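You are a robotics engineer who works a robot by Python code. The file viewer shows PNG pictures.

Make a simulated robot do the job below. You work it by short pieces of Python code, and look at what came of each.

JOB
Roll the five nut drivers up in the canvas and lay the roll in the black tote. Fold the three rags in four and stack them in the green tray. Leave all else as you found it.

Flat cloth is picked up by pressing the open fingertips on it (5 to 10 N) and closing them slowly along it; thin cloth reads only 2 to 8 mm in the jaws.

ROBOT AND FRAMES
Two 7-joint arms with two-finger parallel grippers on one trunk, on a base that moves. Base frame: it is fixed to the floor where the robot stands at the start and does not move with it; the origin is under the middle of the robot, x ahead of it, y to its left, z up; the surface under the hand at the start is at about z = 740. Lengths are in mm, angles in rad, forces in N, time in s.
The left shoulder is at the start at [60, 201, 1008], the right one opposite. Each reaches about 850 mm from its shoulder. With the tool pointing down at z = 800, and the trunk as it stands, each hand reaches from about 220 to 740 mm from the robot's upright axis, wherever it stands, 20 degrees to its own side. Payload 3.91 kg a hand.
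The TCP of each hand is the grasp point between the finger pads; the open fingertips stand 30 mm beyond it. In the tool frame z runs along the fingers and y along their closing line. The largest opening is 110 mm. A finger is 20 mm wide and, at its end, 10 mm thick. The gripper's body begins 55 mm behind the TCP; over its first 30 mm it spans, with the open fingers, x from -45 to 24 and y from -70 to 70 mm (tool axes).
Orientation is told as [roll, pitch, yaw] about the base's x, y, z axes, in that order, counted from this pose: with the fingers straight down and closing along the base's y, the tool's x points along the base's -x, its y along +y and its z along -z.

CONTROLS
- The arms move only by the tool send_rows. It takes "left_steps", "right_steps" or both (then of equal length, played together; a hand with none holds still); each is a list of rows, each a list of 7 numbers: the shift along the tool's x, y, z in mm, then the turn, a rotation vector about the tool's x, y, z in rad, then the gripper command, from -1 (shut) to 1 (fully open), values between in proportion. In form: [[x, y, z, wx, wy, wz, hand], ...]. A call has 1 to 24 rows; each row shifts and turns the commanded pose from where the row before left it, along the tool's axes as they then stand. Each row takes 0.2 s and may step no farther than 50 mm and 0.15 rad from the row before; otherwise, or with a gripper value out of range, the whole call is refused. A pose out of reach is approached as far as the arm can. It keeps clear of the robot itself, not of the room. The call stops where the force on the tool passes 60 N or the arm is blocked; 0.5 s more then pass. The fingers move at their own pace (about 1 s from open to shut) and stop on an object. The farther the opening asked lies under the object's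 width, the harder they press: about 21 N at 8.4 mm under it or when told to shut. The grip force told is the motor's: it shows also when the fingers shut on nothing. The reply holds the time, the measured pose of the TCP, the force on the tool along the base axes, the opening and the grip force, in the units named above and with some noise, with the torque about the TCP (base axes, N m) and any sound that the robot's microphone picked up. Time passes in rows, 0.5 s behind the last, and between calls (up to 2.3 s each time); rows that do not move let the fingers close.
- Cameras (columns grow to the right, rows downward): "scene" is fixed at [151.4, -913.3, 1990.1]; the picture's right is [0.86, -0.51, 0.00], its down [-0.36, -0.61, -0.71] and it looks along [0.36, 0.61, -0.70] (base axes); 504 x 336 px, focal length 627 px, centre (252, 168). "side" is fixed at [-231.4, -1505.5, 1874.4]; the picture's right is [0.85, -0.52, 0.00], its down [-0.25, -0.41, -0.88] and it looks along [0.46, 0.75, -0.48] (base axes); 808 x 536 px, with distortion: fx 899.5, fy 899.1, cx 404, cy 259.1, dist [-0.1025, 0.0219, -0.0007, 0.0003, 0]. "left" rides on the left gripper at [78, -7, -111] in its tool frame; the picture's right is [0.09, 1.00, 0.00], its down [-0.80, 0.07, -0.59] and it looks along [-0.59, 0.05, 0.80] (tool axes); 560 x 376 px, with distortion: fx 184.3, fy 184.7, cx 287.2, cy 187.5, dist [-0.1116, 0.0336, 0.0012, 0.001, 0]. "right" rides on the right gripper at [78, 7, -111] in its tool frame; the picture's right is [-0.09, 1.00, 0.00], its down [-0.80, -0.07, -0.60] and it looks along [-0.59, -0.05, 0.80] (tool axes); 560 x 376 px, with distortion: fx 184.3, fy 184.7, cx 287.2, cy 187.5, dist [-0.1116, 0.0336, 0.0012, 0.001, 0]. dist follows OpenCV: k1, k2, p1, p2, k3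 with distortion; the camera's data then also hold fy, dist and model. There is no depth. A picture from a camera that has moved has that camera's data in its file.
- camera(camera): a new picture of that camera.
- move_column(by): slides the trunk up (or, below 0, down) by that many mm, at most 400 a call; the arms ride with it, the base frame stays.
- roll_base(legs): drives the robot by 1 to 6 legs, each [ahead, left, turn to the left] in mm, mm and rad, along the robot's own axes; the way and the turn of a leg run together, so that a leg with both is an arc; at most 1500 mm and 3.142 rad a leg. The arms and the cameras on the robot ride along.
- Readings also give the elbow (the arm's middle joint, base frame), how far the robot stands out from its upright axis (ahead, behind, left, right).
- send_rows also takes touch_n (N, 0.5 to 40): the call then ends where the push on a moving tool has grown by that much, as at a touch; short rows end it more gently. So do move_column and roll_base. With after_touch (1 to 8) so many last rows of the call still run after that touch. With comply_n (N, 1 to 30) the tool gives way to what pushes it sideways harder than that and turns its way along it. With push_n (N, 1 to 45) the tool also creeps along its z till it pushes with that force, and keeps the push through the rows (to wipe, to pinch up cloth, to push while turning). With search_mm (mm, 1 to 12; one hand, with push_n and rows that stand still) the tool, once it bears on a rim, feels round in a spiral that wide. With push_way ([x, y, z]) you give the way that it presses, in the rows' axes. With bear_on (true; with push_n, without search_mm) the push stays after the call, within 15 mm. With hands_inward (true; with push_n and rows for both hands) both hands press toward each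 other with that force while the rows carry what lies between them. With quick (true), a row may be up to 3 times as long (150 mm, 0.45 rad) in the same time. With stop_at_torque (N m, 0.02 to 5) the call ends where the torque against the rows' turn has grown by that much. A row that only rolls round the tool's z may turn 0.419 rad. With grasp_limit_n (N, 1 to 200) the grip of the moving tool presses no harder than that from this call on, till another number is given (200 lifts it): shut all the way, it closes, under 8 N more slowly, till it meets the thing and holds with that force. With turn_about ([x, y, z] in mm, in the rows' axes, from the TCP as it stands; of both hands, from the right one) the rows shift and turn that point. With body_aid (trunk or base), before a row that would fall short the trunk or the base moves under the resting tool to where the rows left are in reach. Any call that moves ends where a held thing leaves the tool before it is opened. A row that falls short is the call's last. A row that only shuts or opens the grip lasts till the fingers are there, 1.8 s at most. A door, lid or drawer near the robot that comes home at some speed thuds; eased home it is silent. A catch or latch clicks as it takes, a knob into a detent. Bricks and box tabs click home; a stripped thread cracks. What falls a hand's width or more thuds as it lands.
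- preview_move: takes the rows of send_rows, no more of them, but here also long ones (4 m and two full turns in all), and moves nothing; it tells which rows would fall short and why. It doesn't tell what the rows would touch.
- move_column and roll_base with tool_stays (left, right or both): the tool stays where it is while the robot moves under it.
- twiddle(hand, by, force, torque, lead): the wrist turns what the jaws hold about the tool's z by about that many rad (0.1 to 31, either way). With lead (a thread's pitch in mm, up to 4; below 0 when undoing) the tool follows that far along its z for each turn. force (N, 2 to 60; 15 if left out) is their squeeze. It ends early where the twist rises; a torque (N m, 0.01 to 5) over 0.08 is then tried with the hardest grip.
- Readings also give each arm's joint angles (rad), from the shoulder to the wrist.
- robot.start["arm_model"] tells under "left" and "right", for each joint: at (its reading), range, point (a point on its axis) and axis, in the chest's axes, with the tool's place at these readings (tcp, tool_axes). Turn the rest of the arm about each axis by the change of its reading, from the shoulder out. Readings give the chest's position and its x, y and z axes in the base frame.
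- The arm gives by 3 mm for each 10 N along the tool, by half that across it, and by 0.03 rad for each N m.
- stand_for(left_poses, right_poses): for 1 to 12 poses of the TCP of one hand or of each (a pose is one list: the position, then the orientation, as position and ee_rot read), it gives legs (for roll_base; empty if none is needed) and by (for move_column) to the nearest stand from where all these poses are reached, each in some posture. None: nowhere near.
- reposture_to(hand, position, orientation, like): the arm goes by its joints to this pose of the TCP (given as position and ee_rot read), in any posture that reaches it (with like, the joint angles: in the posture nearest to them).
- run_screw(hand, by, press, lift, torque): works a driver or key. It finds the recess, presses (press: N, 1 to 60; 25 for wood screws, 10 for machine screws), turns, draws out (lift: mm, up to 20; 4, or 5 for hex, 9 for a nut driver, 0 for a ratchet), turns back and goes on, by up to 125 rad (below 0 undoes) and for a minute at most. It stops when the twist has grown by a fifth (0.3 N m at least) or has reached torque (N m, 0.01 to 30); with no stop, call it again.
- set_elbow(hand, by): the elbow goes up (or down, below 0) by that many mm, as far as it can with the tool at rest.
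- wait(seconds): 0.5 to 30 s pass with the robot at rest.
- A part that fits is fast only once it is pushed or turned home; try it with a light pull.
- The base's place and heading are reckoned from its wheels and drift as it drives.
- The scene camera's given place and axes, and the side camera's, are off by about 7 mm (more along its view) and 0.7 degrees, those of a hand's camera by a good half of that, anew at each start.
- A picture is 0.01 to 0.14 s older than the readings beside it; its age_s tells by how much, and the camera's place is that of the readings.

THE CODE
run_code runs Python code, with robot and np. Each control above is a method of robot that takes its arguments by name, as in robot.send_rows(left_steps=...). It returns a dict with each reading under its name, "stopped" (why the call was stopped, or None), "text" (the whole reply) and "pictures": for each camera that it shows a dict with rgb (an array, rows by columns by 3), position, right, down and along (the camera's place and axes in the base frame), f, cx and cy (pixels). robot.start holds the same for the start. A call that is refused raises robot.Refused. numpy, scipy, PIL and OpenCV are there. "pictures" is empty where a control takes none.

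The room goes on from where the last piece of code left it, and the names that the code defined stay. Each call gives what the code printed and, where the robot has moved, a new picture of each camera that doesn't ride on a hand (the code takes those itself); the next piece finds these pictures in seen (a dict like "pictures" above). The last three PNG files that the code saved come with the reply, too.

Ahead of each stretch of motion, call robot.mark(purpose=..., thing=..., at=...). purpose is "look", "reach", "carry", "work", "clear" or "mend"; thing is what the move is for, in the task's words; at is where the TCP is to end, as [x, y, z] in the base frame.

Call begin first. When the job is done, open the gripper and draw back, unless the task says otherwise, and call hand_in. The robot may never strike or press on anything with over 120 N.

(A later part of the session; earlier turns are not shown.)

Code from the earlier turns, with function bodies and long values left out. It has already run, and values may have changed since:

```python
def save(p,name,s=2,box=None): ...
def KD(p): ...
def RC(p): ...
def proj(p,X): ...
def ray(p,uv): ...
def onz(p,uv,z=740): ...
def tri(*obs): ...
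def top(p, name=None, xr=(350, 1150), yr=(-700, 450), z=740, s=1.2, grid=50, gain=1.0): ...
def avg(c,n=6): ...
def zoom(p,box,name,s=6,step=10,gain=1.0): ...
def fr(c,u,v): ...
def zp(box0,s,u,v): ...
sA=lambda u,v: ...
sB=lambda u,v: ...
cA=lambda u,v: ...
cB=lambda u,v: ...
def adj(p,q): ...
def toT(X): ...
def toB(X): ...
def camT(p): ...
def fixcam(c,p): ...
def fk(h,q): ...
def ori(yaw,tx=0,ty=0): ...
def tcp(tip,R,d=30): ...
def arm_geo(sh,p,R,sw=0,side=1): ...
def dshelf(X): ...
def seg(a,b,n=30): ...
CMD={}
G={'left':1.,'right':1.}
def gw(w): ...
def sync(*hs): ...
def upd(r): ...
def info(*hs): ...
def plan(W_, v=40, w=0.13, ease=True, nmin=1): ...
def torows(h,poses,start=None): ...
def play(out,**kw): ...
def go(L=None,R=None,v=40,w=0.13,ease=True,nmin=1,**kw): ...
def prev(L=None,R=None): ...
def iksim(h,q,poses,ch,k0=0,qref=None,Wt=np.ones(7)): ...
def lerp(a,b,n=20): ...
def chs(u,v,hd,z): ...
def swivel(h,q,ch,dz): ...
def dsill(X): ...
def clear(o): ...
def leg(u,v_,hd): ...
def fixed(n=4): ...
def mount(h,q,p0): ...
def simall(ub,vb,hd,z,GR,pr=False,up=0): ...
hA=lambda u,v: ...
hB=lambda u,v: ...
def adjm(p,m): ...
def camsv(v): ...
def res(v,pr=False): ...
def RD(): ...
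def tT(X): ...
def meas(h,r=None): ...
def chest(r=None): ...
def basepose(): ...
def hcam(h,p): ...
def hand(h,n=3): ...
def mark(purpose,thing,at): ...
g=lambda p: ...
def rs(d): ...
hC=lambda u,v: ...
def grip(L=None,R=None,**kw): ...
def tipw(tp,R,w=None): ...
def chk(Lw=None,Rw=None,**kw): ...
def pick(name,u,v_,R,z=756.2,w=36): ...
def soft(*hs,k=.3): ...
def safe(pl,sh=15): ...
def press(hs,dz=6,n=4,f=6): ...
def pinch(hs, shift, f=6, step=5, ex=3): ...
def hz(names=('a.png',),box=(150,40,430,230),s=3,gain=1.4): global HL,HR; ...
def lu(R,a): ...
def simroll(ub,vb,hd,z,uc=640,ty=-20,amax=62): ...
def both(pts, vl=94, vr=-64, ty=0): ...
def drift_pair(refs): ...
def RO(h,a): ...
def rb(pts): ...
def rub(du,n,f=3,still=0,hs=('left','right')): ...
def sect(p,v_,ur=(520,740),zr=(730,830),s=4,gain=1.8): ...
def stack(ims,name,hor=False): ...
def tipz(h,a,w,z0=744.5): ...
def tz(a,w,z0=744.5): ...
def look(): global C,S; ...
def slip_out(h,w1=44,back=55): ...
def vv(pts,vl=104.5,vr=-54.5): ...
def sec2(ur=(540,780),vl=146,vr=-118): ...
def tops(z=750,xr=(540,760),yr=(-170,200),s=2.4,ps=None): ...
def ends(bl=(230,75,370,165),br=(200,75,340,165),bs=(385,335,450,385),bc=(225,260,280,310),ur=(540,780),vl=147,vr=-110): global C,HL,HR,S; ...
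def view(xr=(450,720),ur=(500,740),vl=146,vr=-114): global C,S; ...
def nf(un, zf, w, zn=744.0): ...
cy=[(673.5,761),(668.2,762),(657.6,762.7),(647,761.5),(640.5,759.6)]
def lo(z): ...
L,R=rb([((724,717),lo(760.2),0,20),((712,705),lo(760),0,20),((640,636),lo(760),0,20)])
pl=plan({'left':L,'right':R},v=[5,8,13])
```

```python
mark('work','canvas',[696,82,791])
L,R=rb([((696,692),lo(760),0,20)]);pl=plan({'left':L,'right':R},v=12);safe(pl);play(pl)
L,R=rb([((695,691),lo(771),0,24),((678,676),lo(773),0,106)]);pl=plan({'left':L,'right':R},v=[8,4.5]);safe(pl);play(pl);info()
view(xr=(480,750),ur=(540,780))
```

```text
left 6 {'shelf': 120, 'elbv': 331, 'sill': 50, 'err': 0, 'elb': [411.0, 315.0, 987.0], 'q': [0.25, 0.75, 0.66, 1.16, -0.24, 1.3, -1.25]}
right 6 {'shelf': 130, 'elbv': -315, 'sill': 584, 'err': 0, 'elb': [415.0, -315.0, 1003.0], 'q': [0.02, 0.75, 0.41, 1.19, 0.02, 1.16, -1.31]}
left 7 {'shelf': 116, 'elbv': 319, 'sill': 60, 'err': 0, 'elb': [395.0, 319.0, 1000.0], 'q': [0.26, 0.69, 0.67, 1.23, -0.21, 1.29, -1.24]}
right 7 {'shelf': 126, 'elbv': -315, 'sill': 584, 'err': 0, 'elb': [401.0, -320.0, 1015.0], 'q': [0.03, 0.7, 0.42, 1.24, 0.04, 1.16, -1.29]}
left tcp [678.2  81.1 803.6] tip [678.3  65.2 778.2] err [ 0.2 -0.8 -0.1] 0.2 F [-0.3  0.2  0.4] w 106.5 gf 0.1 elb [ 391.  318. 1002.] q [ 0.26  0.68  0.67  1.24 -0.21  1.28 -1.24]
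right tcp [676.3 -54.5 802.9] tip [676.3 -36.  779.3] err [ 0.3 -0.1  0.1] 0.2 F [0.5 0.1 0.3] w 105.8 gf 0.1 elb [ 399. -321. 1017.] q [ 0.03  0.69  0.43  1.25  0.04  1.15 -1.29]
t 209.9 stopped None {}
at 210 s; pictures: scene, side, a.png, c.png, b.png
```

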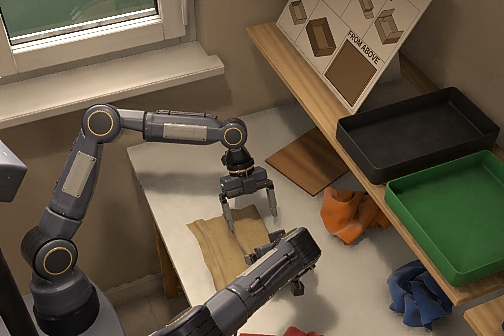

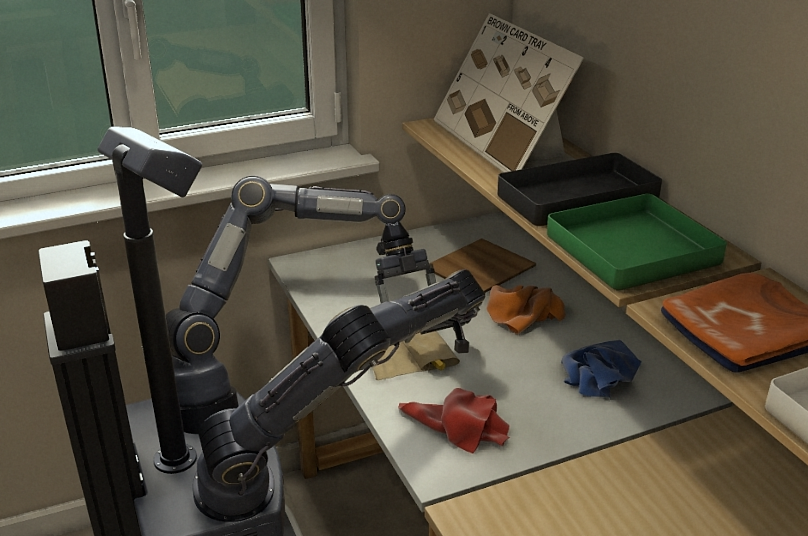

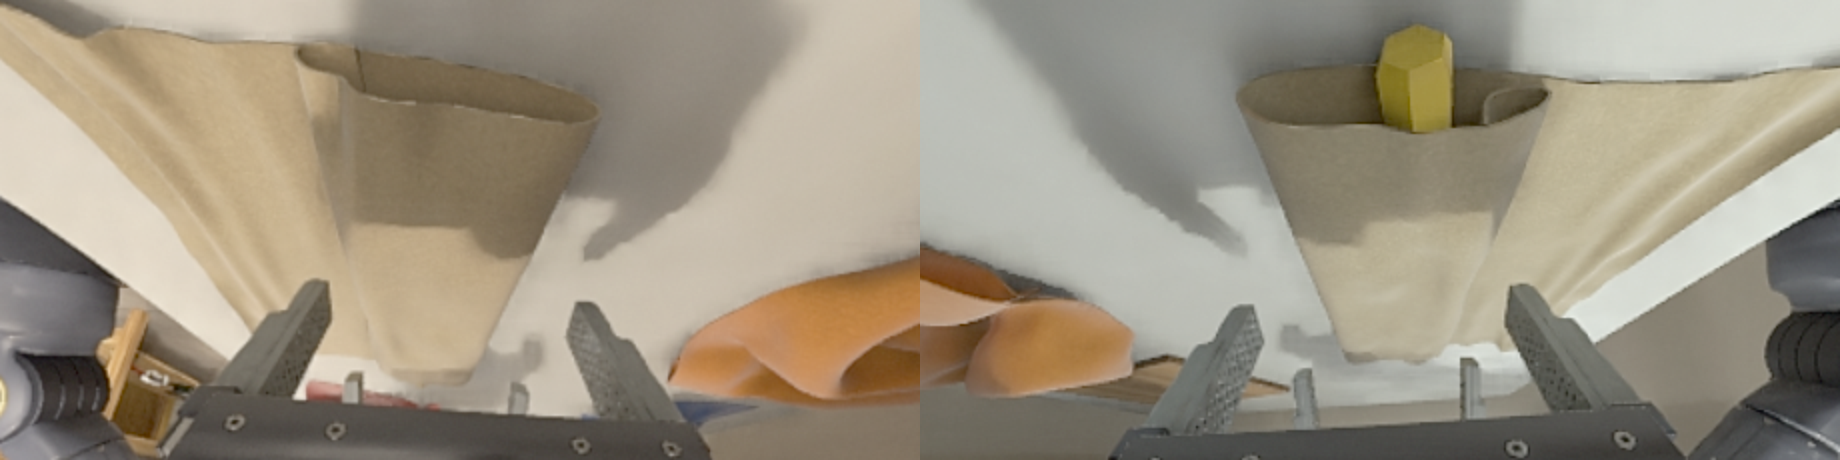

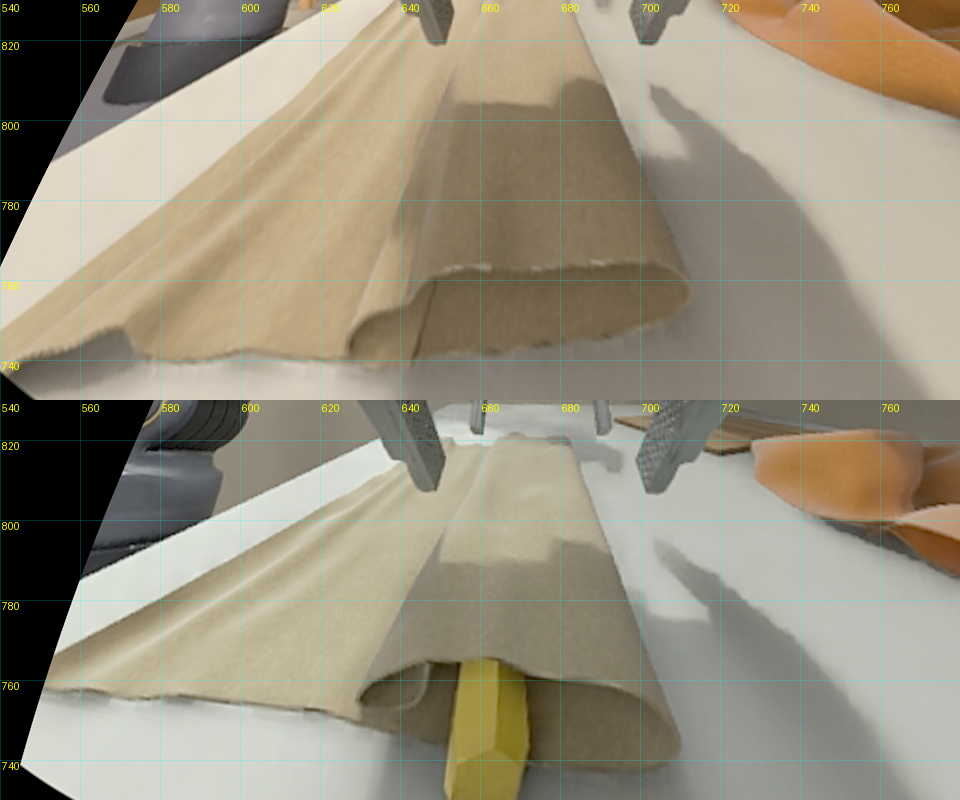

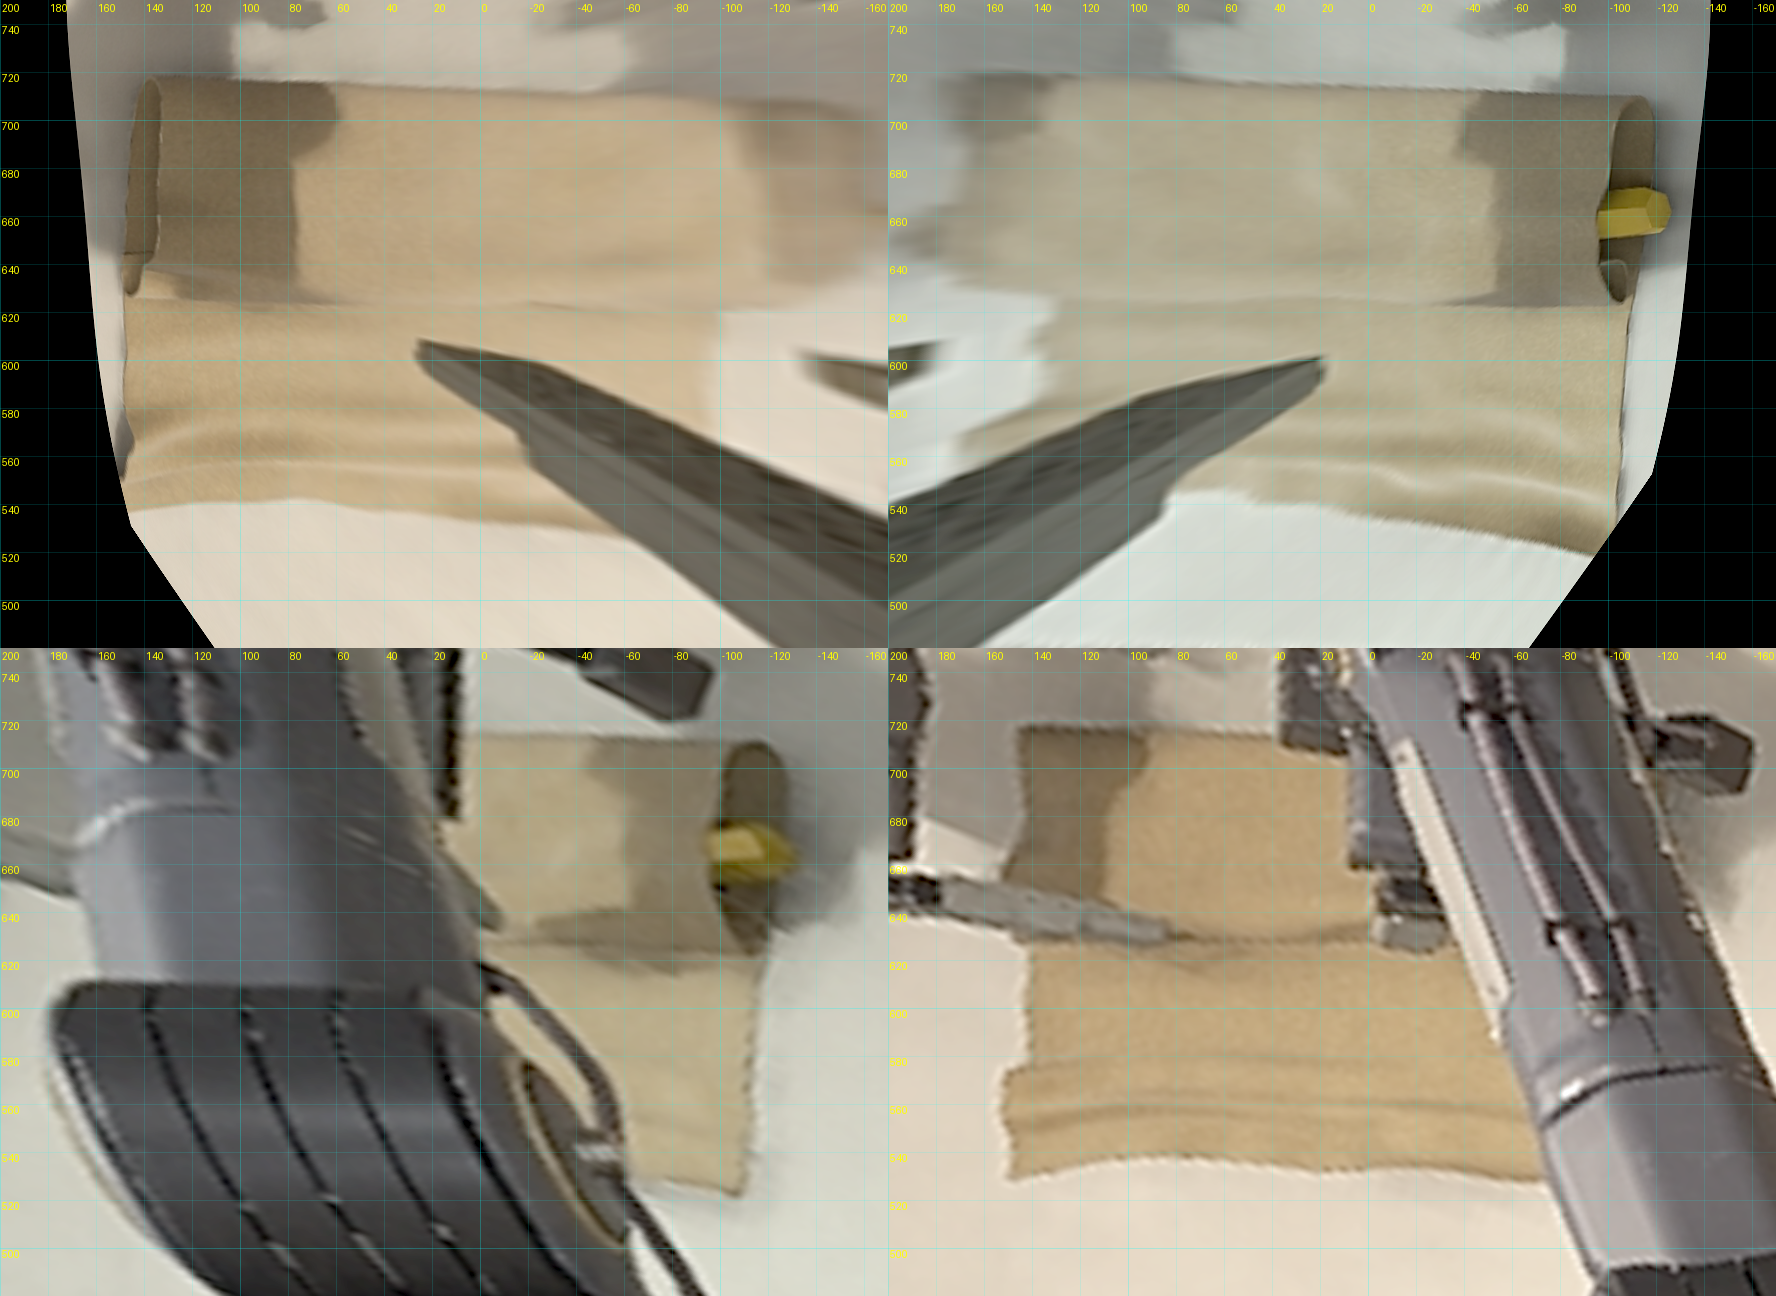

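```python
mark('work','canvas',[705,82,775])
z0=(tipz('left',0,110,744.8),tipz('right',0,110,744.5))
L,R=rb([((676,674),z0,0,107)]);pl=plan({'left':L,'right':R},v=10);safe(pl);play(pl)
L,R=rb([((706,704),z0,0,47)]);pl=plan({'left':L,'right':R},v=3,ease=False);pl={h:pl[h]+[pl[h][-1]] for h in pl};play(pl);info()
view(xr=(500,770),ur=(560,800))
```

```text
left 4 {'shelf': 133, 'elbv': 324, 'sill': 54, 'err': 0, 'elb': [398.0, 324.0, 994.0], 'q': [0.29, 0.71, 0.66, 1.29, -0.22, 1.21, -1.26]}
right 4 {'shelf': 140, 'elbv': -321, 'sill': 584, 'err': 0, 'elb': [406.0, -323.0, 1009.0], 'q': [0.05, 0.72, 0.42, 1.3, 0.03, 1.08, -1.32]}
STOP stopped in row 11 (left hand): the held thing left the tool; the commanded pose is now the measured one
left tcp [706.1  81.1 775.3] tip [706.1  65.2 749.9] err [0. 0. 0.] 0.0 F [-1.  -0.1  0.7] w 46.2 gf 0.4 elb [418. 313. 978.] q [ 0.25  0.79  0.66  1.14 -0.26  1.28 -1.26]
right tcp [704.5 -54.1 774.5] tip [704.5 -35.7 750.9] err [0. 0. 0.] 0.0 F [ 0.3 -0.5  0.6] w 46.9 gf 0.9 elb [ 425. -314.  994.] q [ 0.03  0.79  0.41  1.16  0.02  1.15 -1.32]
t 213.6 stopped stopped in row 11 (left hand): the held thing left the tool; the commanded pose is now the measured one {}
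at 214 s; pictures: scene, side, a.png, c.png, b.png
```

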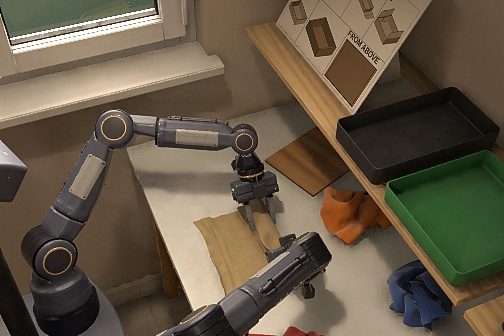

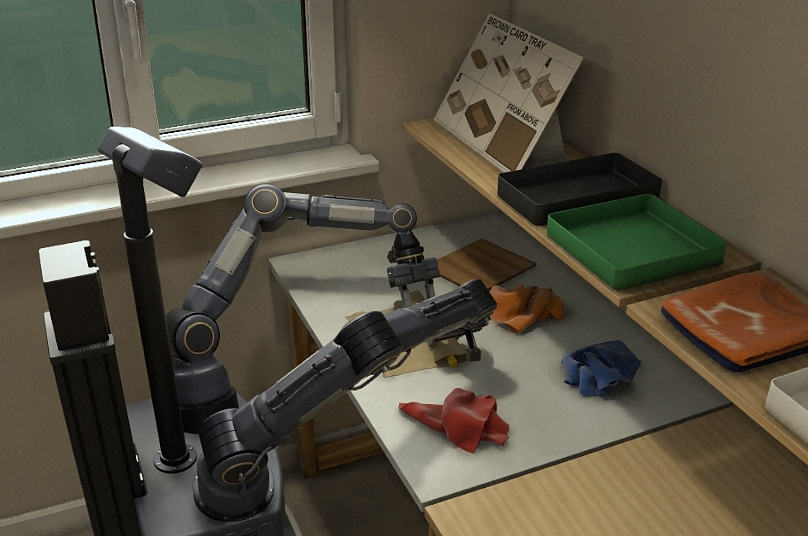

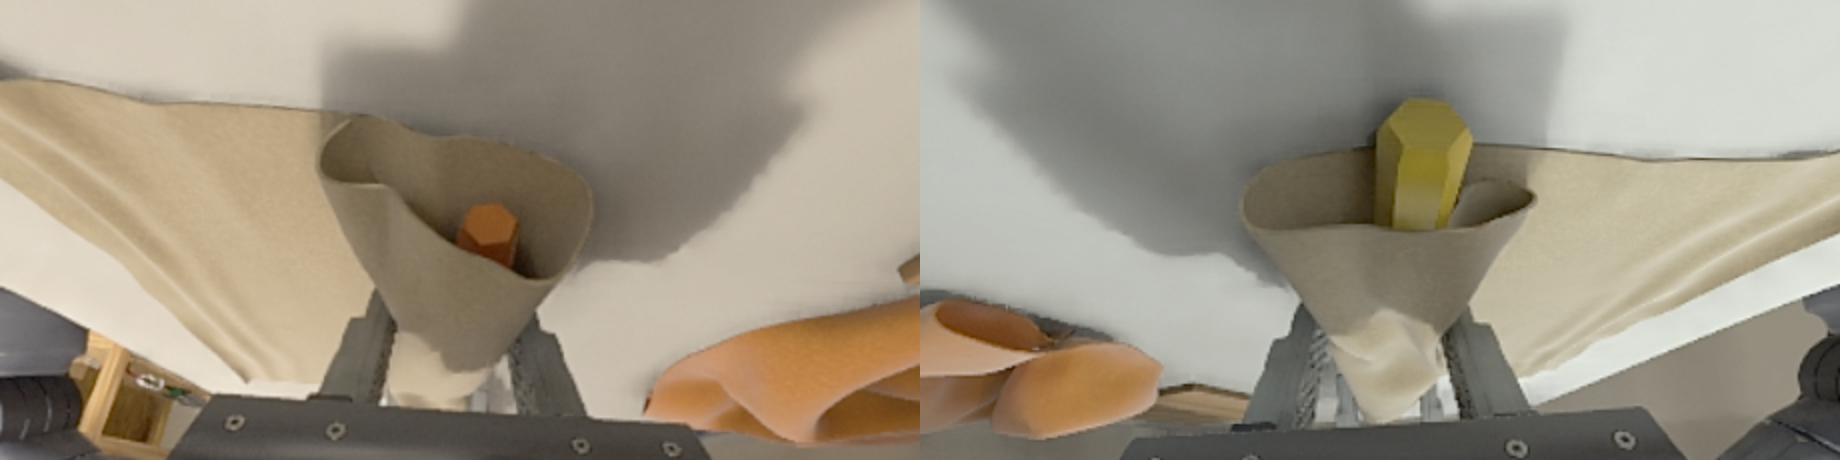

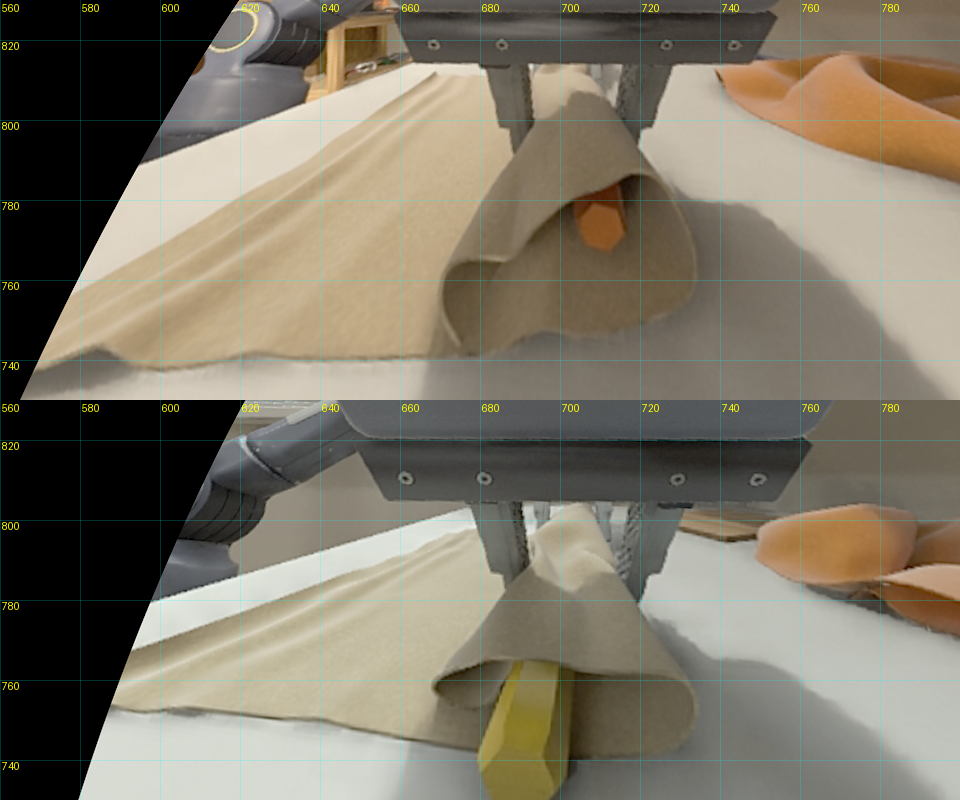

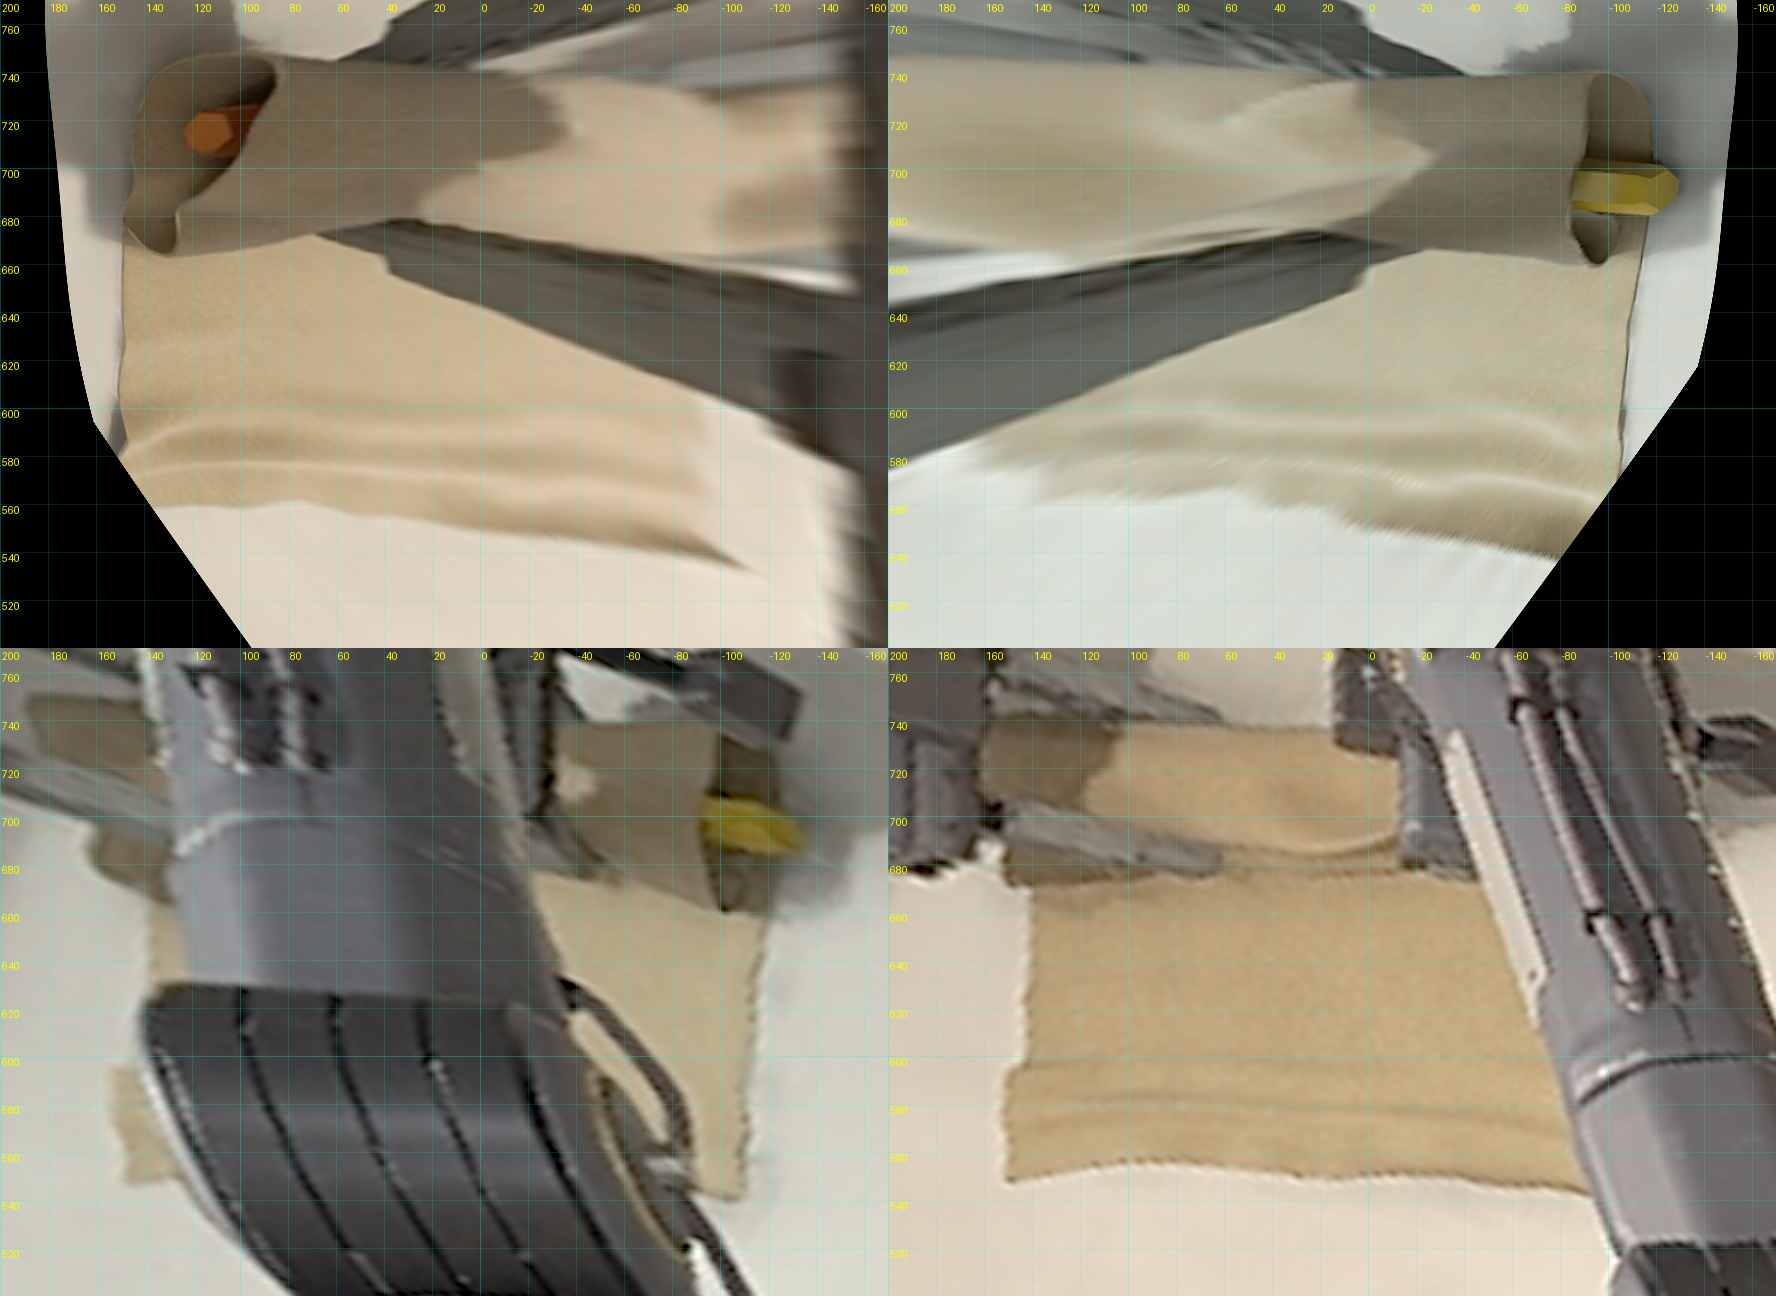

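```python
mark('work','canvas',[722,82,775])
for h in ('left','right'):CMD[h]=(CMD[h][0],RO(h,0))
z1=(tipz('left',0,110,744.3),tipz('right',0,110,744.0))
L,R=rb([((723,721),z1,0,78)]);pl=plan({'left':L,'right':R},v=3,ease=False);pl={h:pl[h]+[pl[h][-1]] for h in pl};safe(pl);play(pl);info()
view(xr=(500,770),ur=(560,800))
```

```text
left 7 {'shelf': 107, 'elbv': 313, 'sill': 65, 'err': 0, 'elb': [434.0, 306.0, 966.0], 'q': [0.22, 0.84, 0.65, 1.04, -0.28, 1.32, -1.27]}
right 7 {'shelf': 117, 'elbv': -305, 'sill': 583, 'err': 0, 'elb': [439.0, -305.0, 982.0], 'q': [0.01, 0.85, 0.4, 1.06, 0.0, 1.2, -1.33]}
left tcp [723.1  82.1 774.9] tip [722.9  66.2 749.5] err [ 0.1  0.2 -0.1] 0.4 F [-0.5  0.2  0.7] w 78.3 gf 0.4 elb [431. 306. 968.] q [ 0.22  0.84  0.65  1.04 -0.27  1.33 -1.27]
right tcp [720.6 -54.4 773.5] tip [720.4 -35.9 749.9] err [-0.4  0.1 -0.3] 0.4 F [ 0.5 -0.   0.2] w 77.7 gf 0.0 elb [ 436. -307.  984.] q [ 0.02  0.84  0.4   1.06  0.01  1.2  -1.32]
t 215.9 stopped None {}
at 216 s; pictures: scene, side, a.png, c.png, b.png
```

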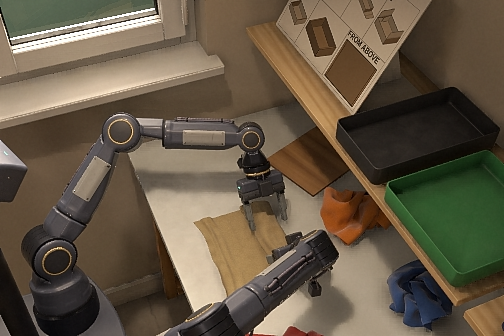

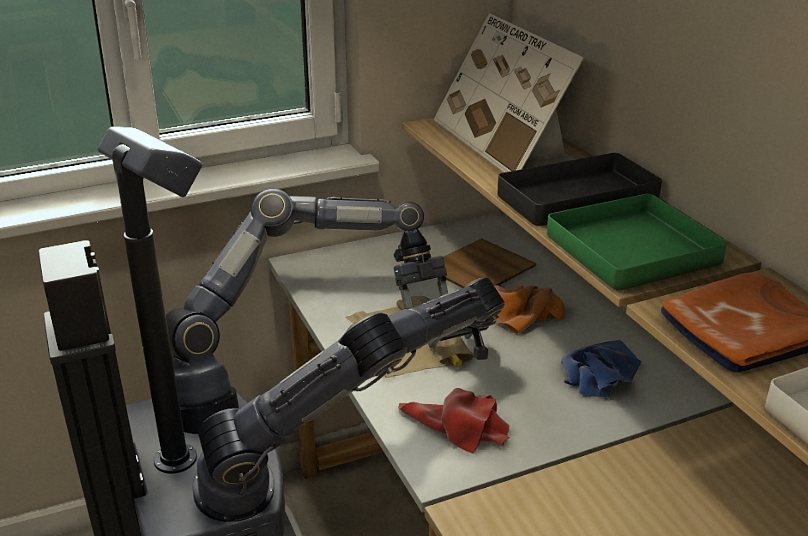

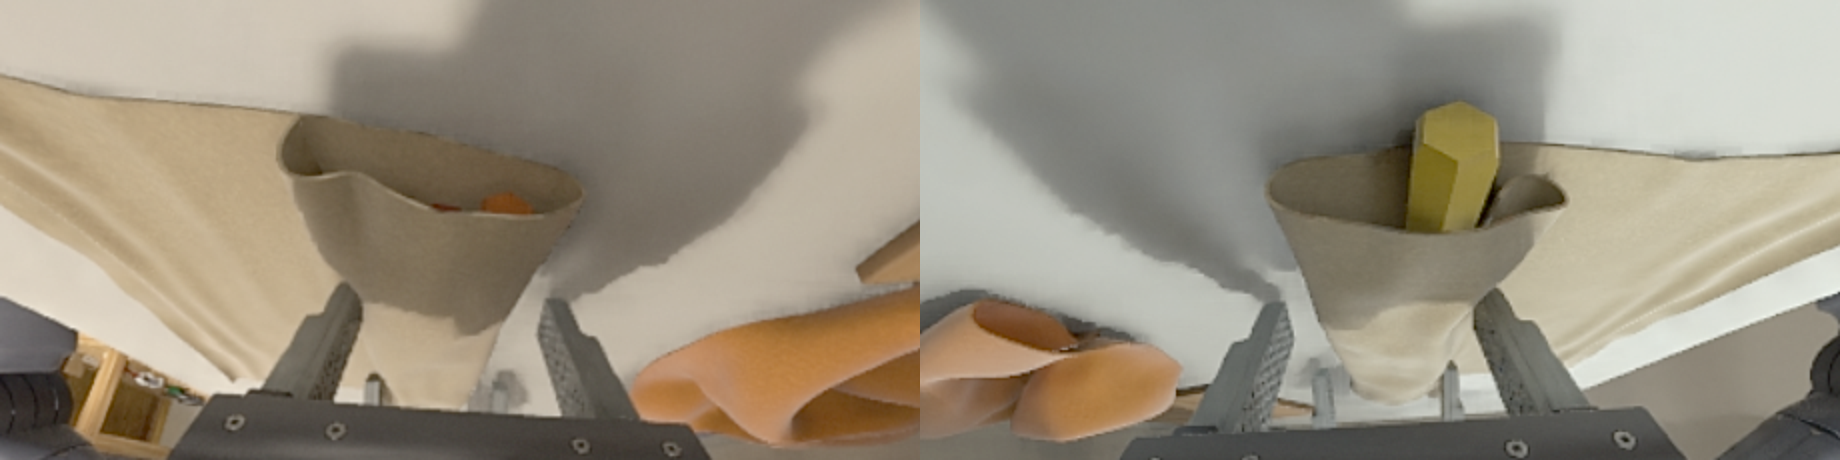

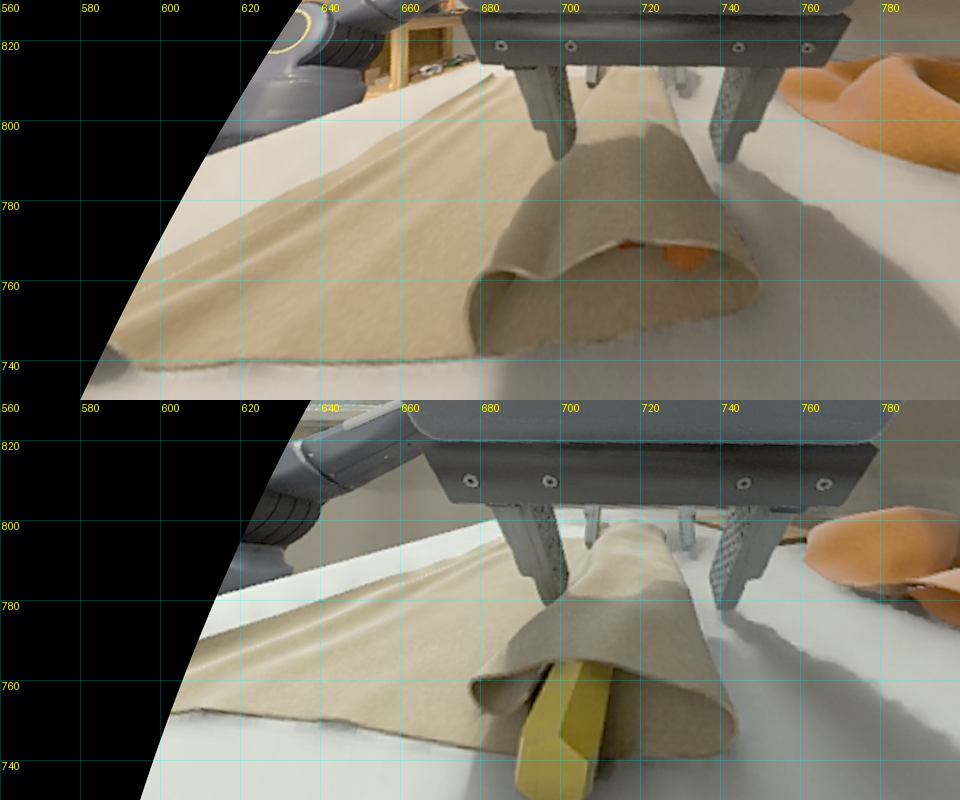

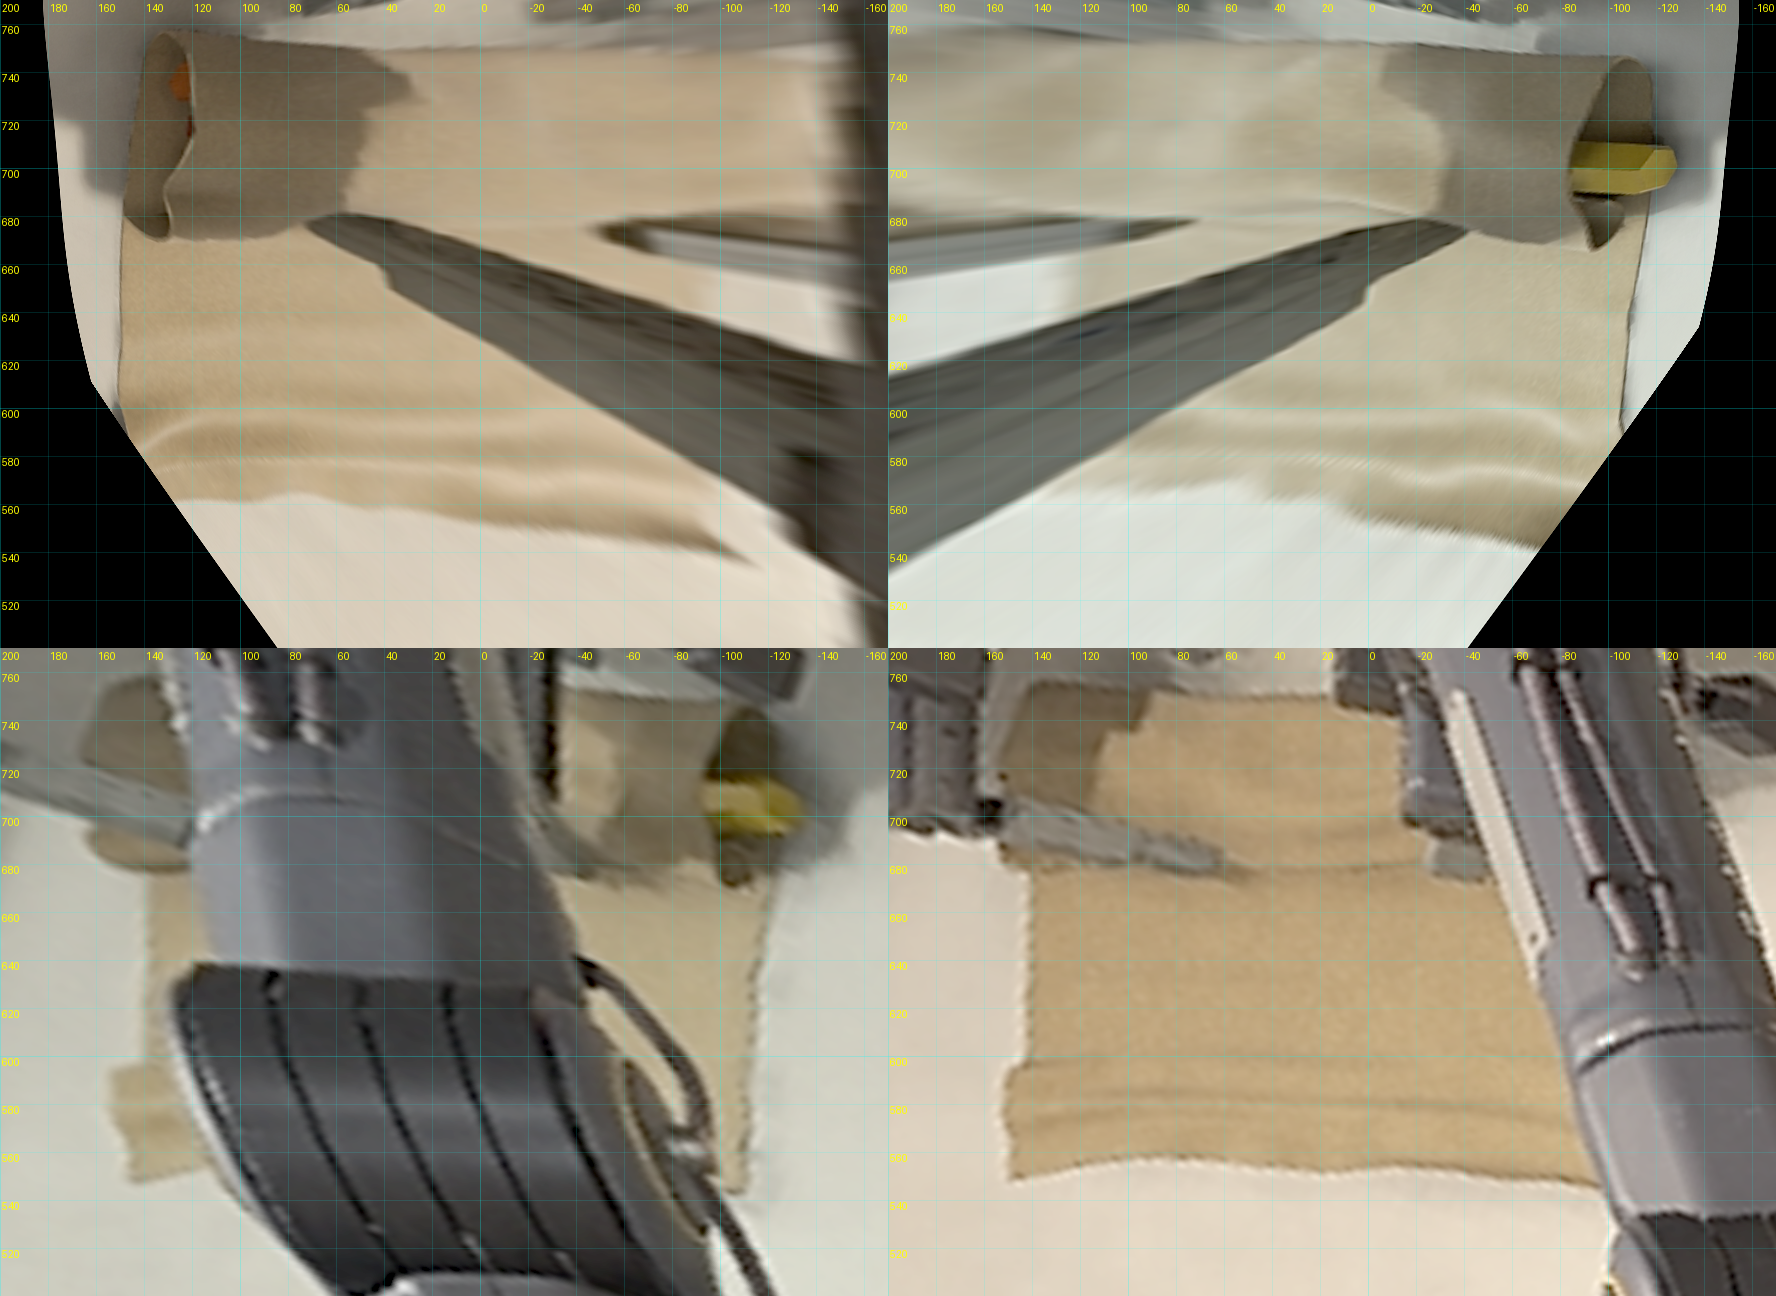

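```python
mark('work','canvas',[655,82,791])
L,R=rb([((719,717),lo(746),0,78),((716,714),lo(778),0,76),((704,703),lo(776),0,12),((703,702),lo(768),0,12)]);pl=plan({'left':L,'right':R},v=[4,14,3.5,6]);safe(pl);play(pl);soft();info()
L,R=rb([((702,701),lo(760.5),0,12),((692,691),lo(760.2),0,12),((660,659),lo(760.2),0,12)]);pl=plan({'left':L,'right':R},v=[4,6,9]);safe(pl);play(pl);info()
view(xr=(500,770),ur=(560,800))
```

```text
left 10 {'shelf': 94, 'elbv': 312, 'sill': 66, 'err': 0, 'elb': [416.0, 312.0, 984.0], 'q': [0.23, 0.77, 0.67, 1.11, -0.25, 1.33, -1.25]}
right 10 {'shelf': 102, 'elbv': -304, 'sill': 584, 'err': 0, 'elb': [421.0, -311.0, 1000.0], 'q': [0.01, 0.78, 0.41, 1.12, 0.02, 1.2, -1.3]}
left tcp [702.8  81.9 798.6] tip [702.8  66.  773.2] err [0. 0. 0.] 0.2 F [-0.6  0.2  2. ] w 12.1 gf 0.1 elb [412. 312. 986.] q [ 0.24  0.76  0.67  1.12 -0.24  1.33 -1.25]
right tcp [701.7 -54.2 797.2] tip [701.7 -35.7 773.6] err [0. 0. 0.] 0.1 F [ 0.4 -0.2  0.2] w 12.1 gf 0.1 elb [ 419. -313. 1002.] q [ 0.01  0.77  0.42  1.13  0.02  1.2  -1.3 ]
t 219.1 stopped None {}
left 9 {'shelf': 112, 'elbv': 328, 'sill': 51, 'err': 0, 'elb': [383.0, 328.0, 1005.0], 'q': [0.31, 0.65, 0.69, 1.34, -0.21, 1.22, -1.24]}
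right 9 {'shelf': 120, 'elbv': -311, 'sill': 584, 'err': 0, 'elb': [392.0, -327.0, 1021.0], 'q': [0.05, 0.66, 0.43, 1.35, 0.04, 1.09, -1.31]}
left tcp [659.5  81.3 792.3] tip [659.6  65.3 766.9] err [-0.5 -0.6  1.4] 0.3 F [-0.1  0.1  4.5] w 12.1 gf 0.1 elb [ 379.  328. 1007.] q [ 0.31  0.64  0.69  1.35 -0.2   1.22 -1.24]
right tcp [659.  -54.6 790.8] tip [659.  -36.1 767.2] err [ 0.  -0.2  0.8] 0.2 F [ 0.6 -0.   0.3] w 12.1 gf 0.1 elb [ 390. -329. 1022.] q [ 0.05  0.65  0.44  1.35  0.04  1.09 -1.3 ]
t 221.3 stopped None {}
at 221 s; pictures: scene, side, a.png, c.png, b.png
```

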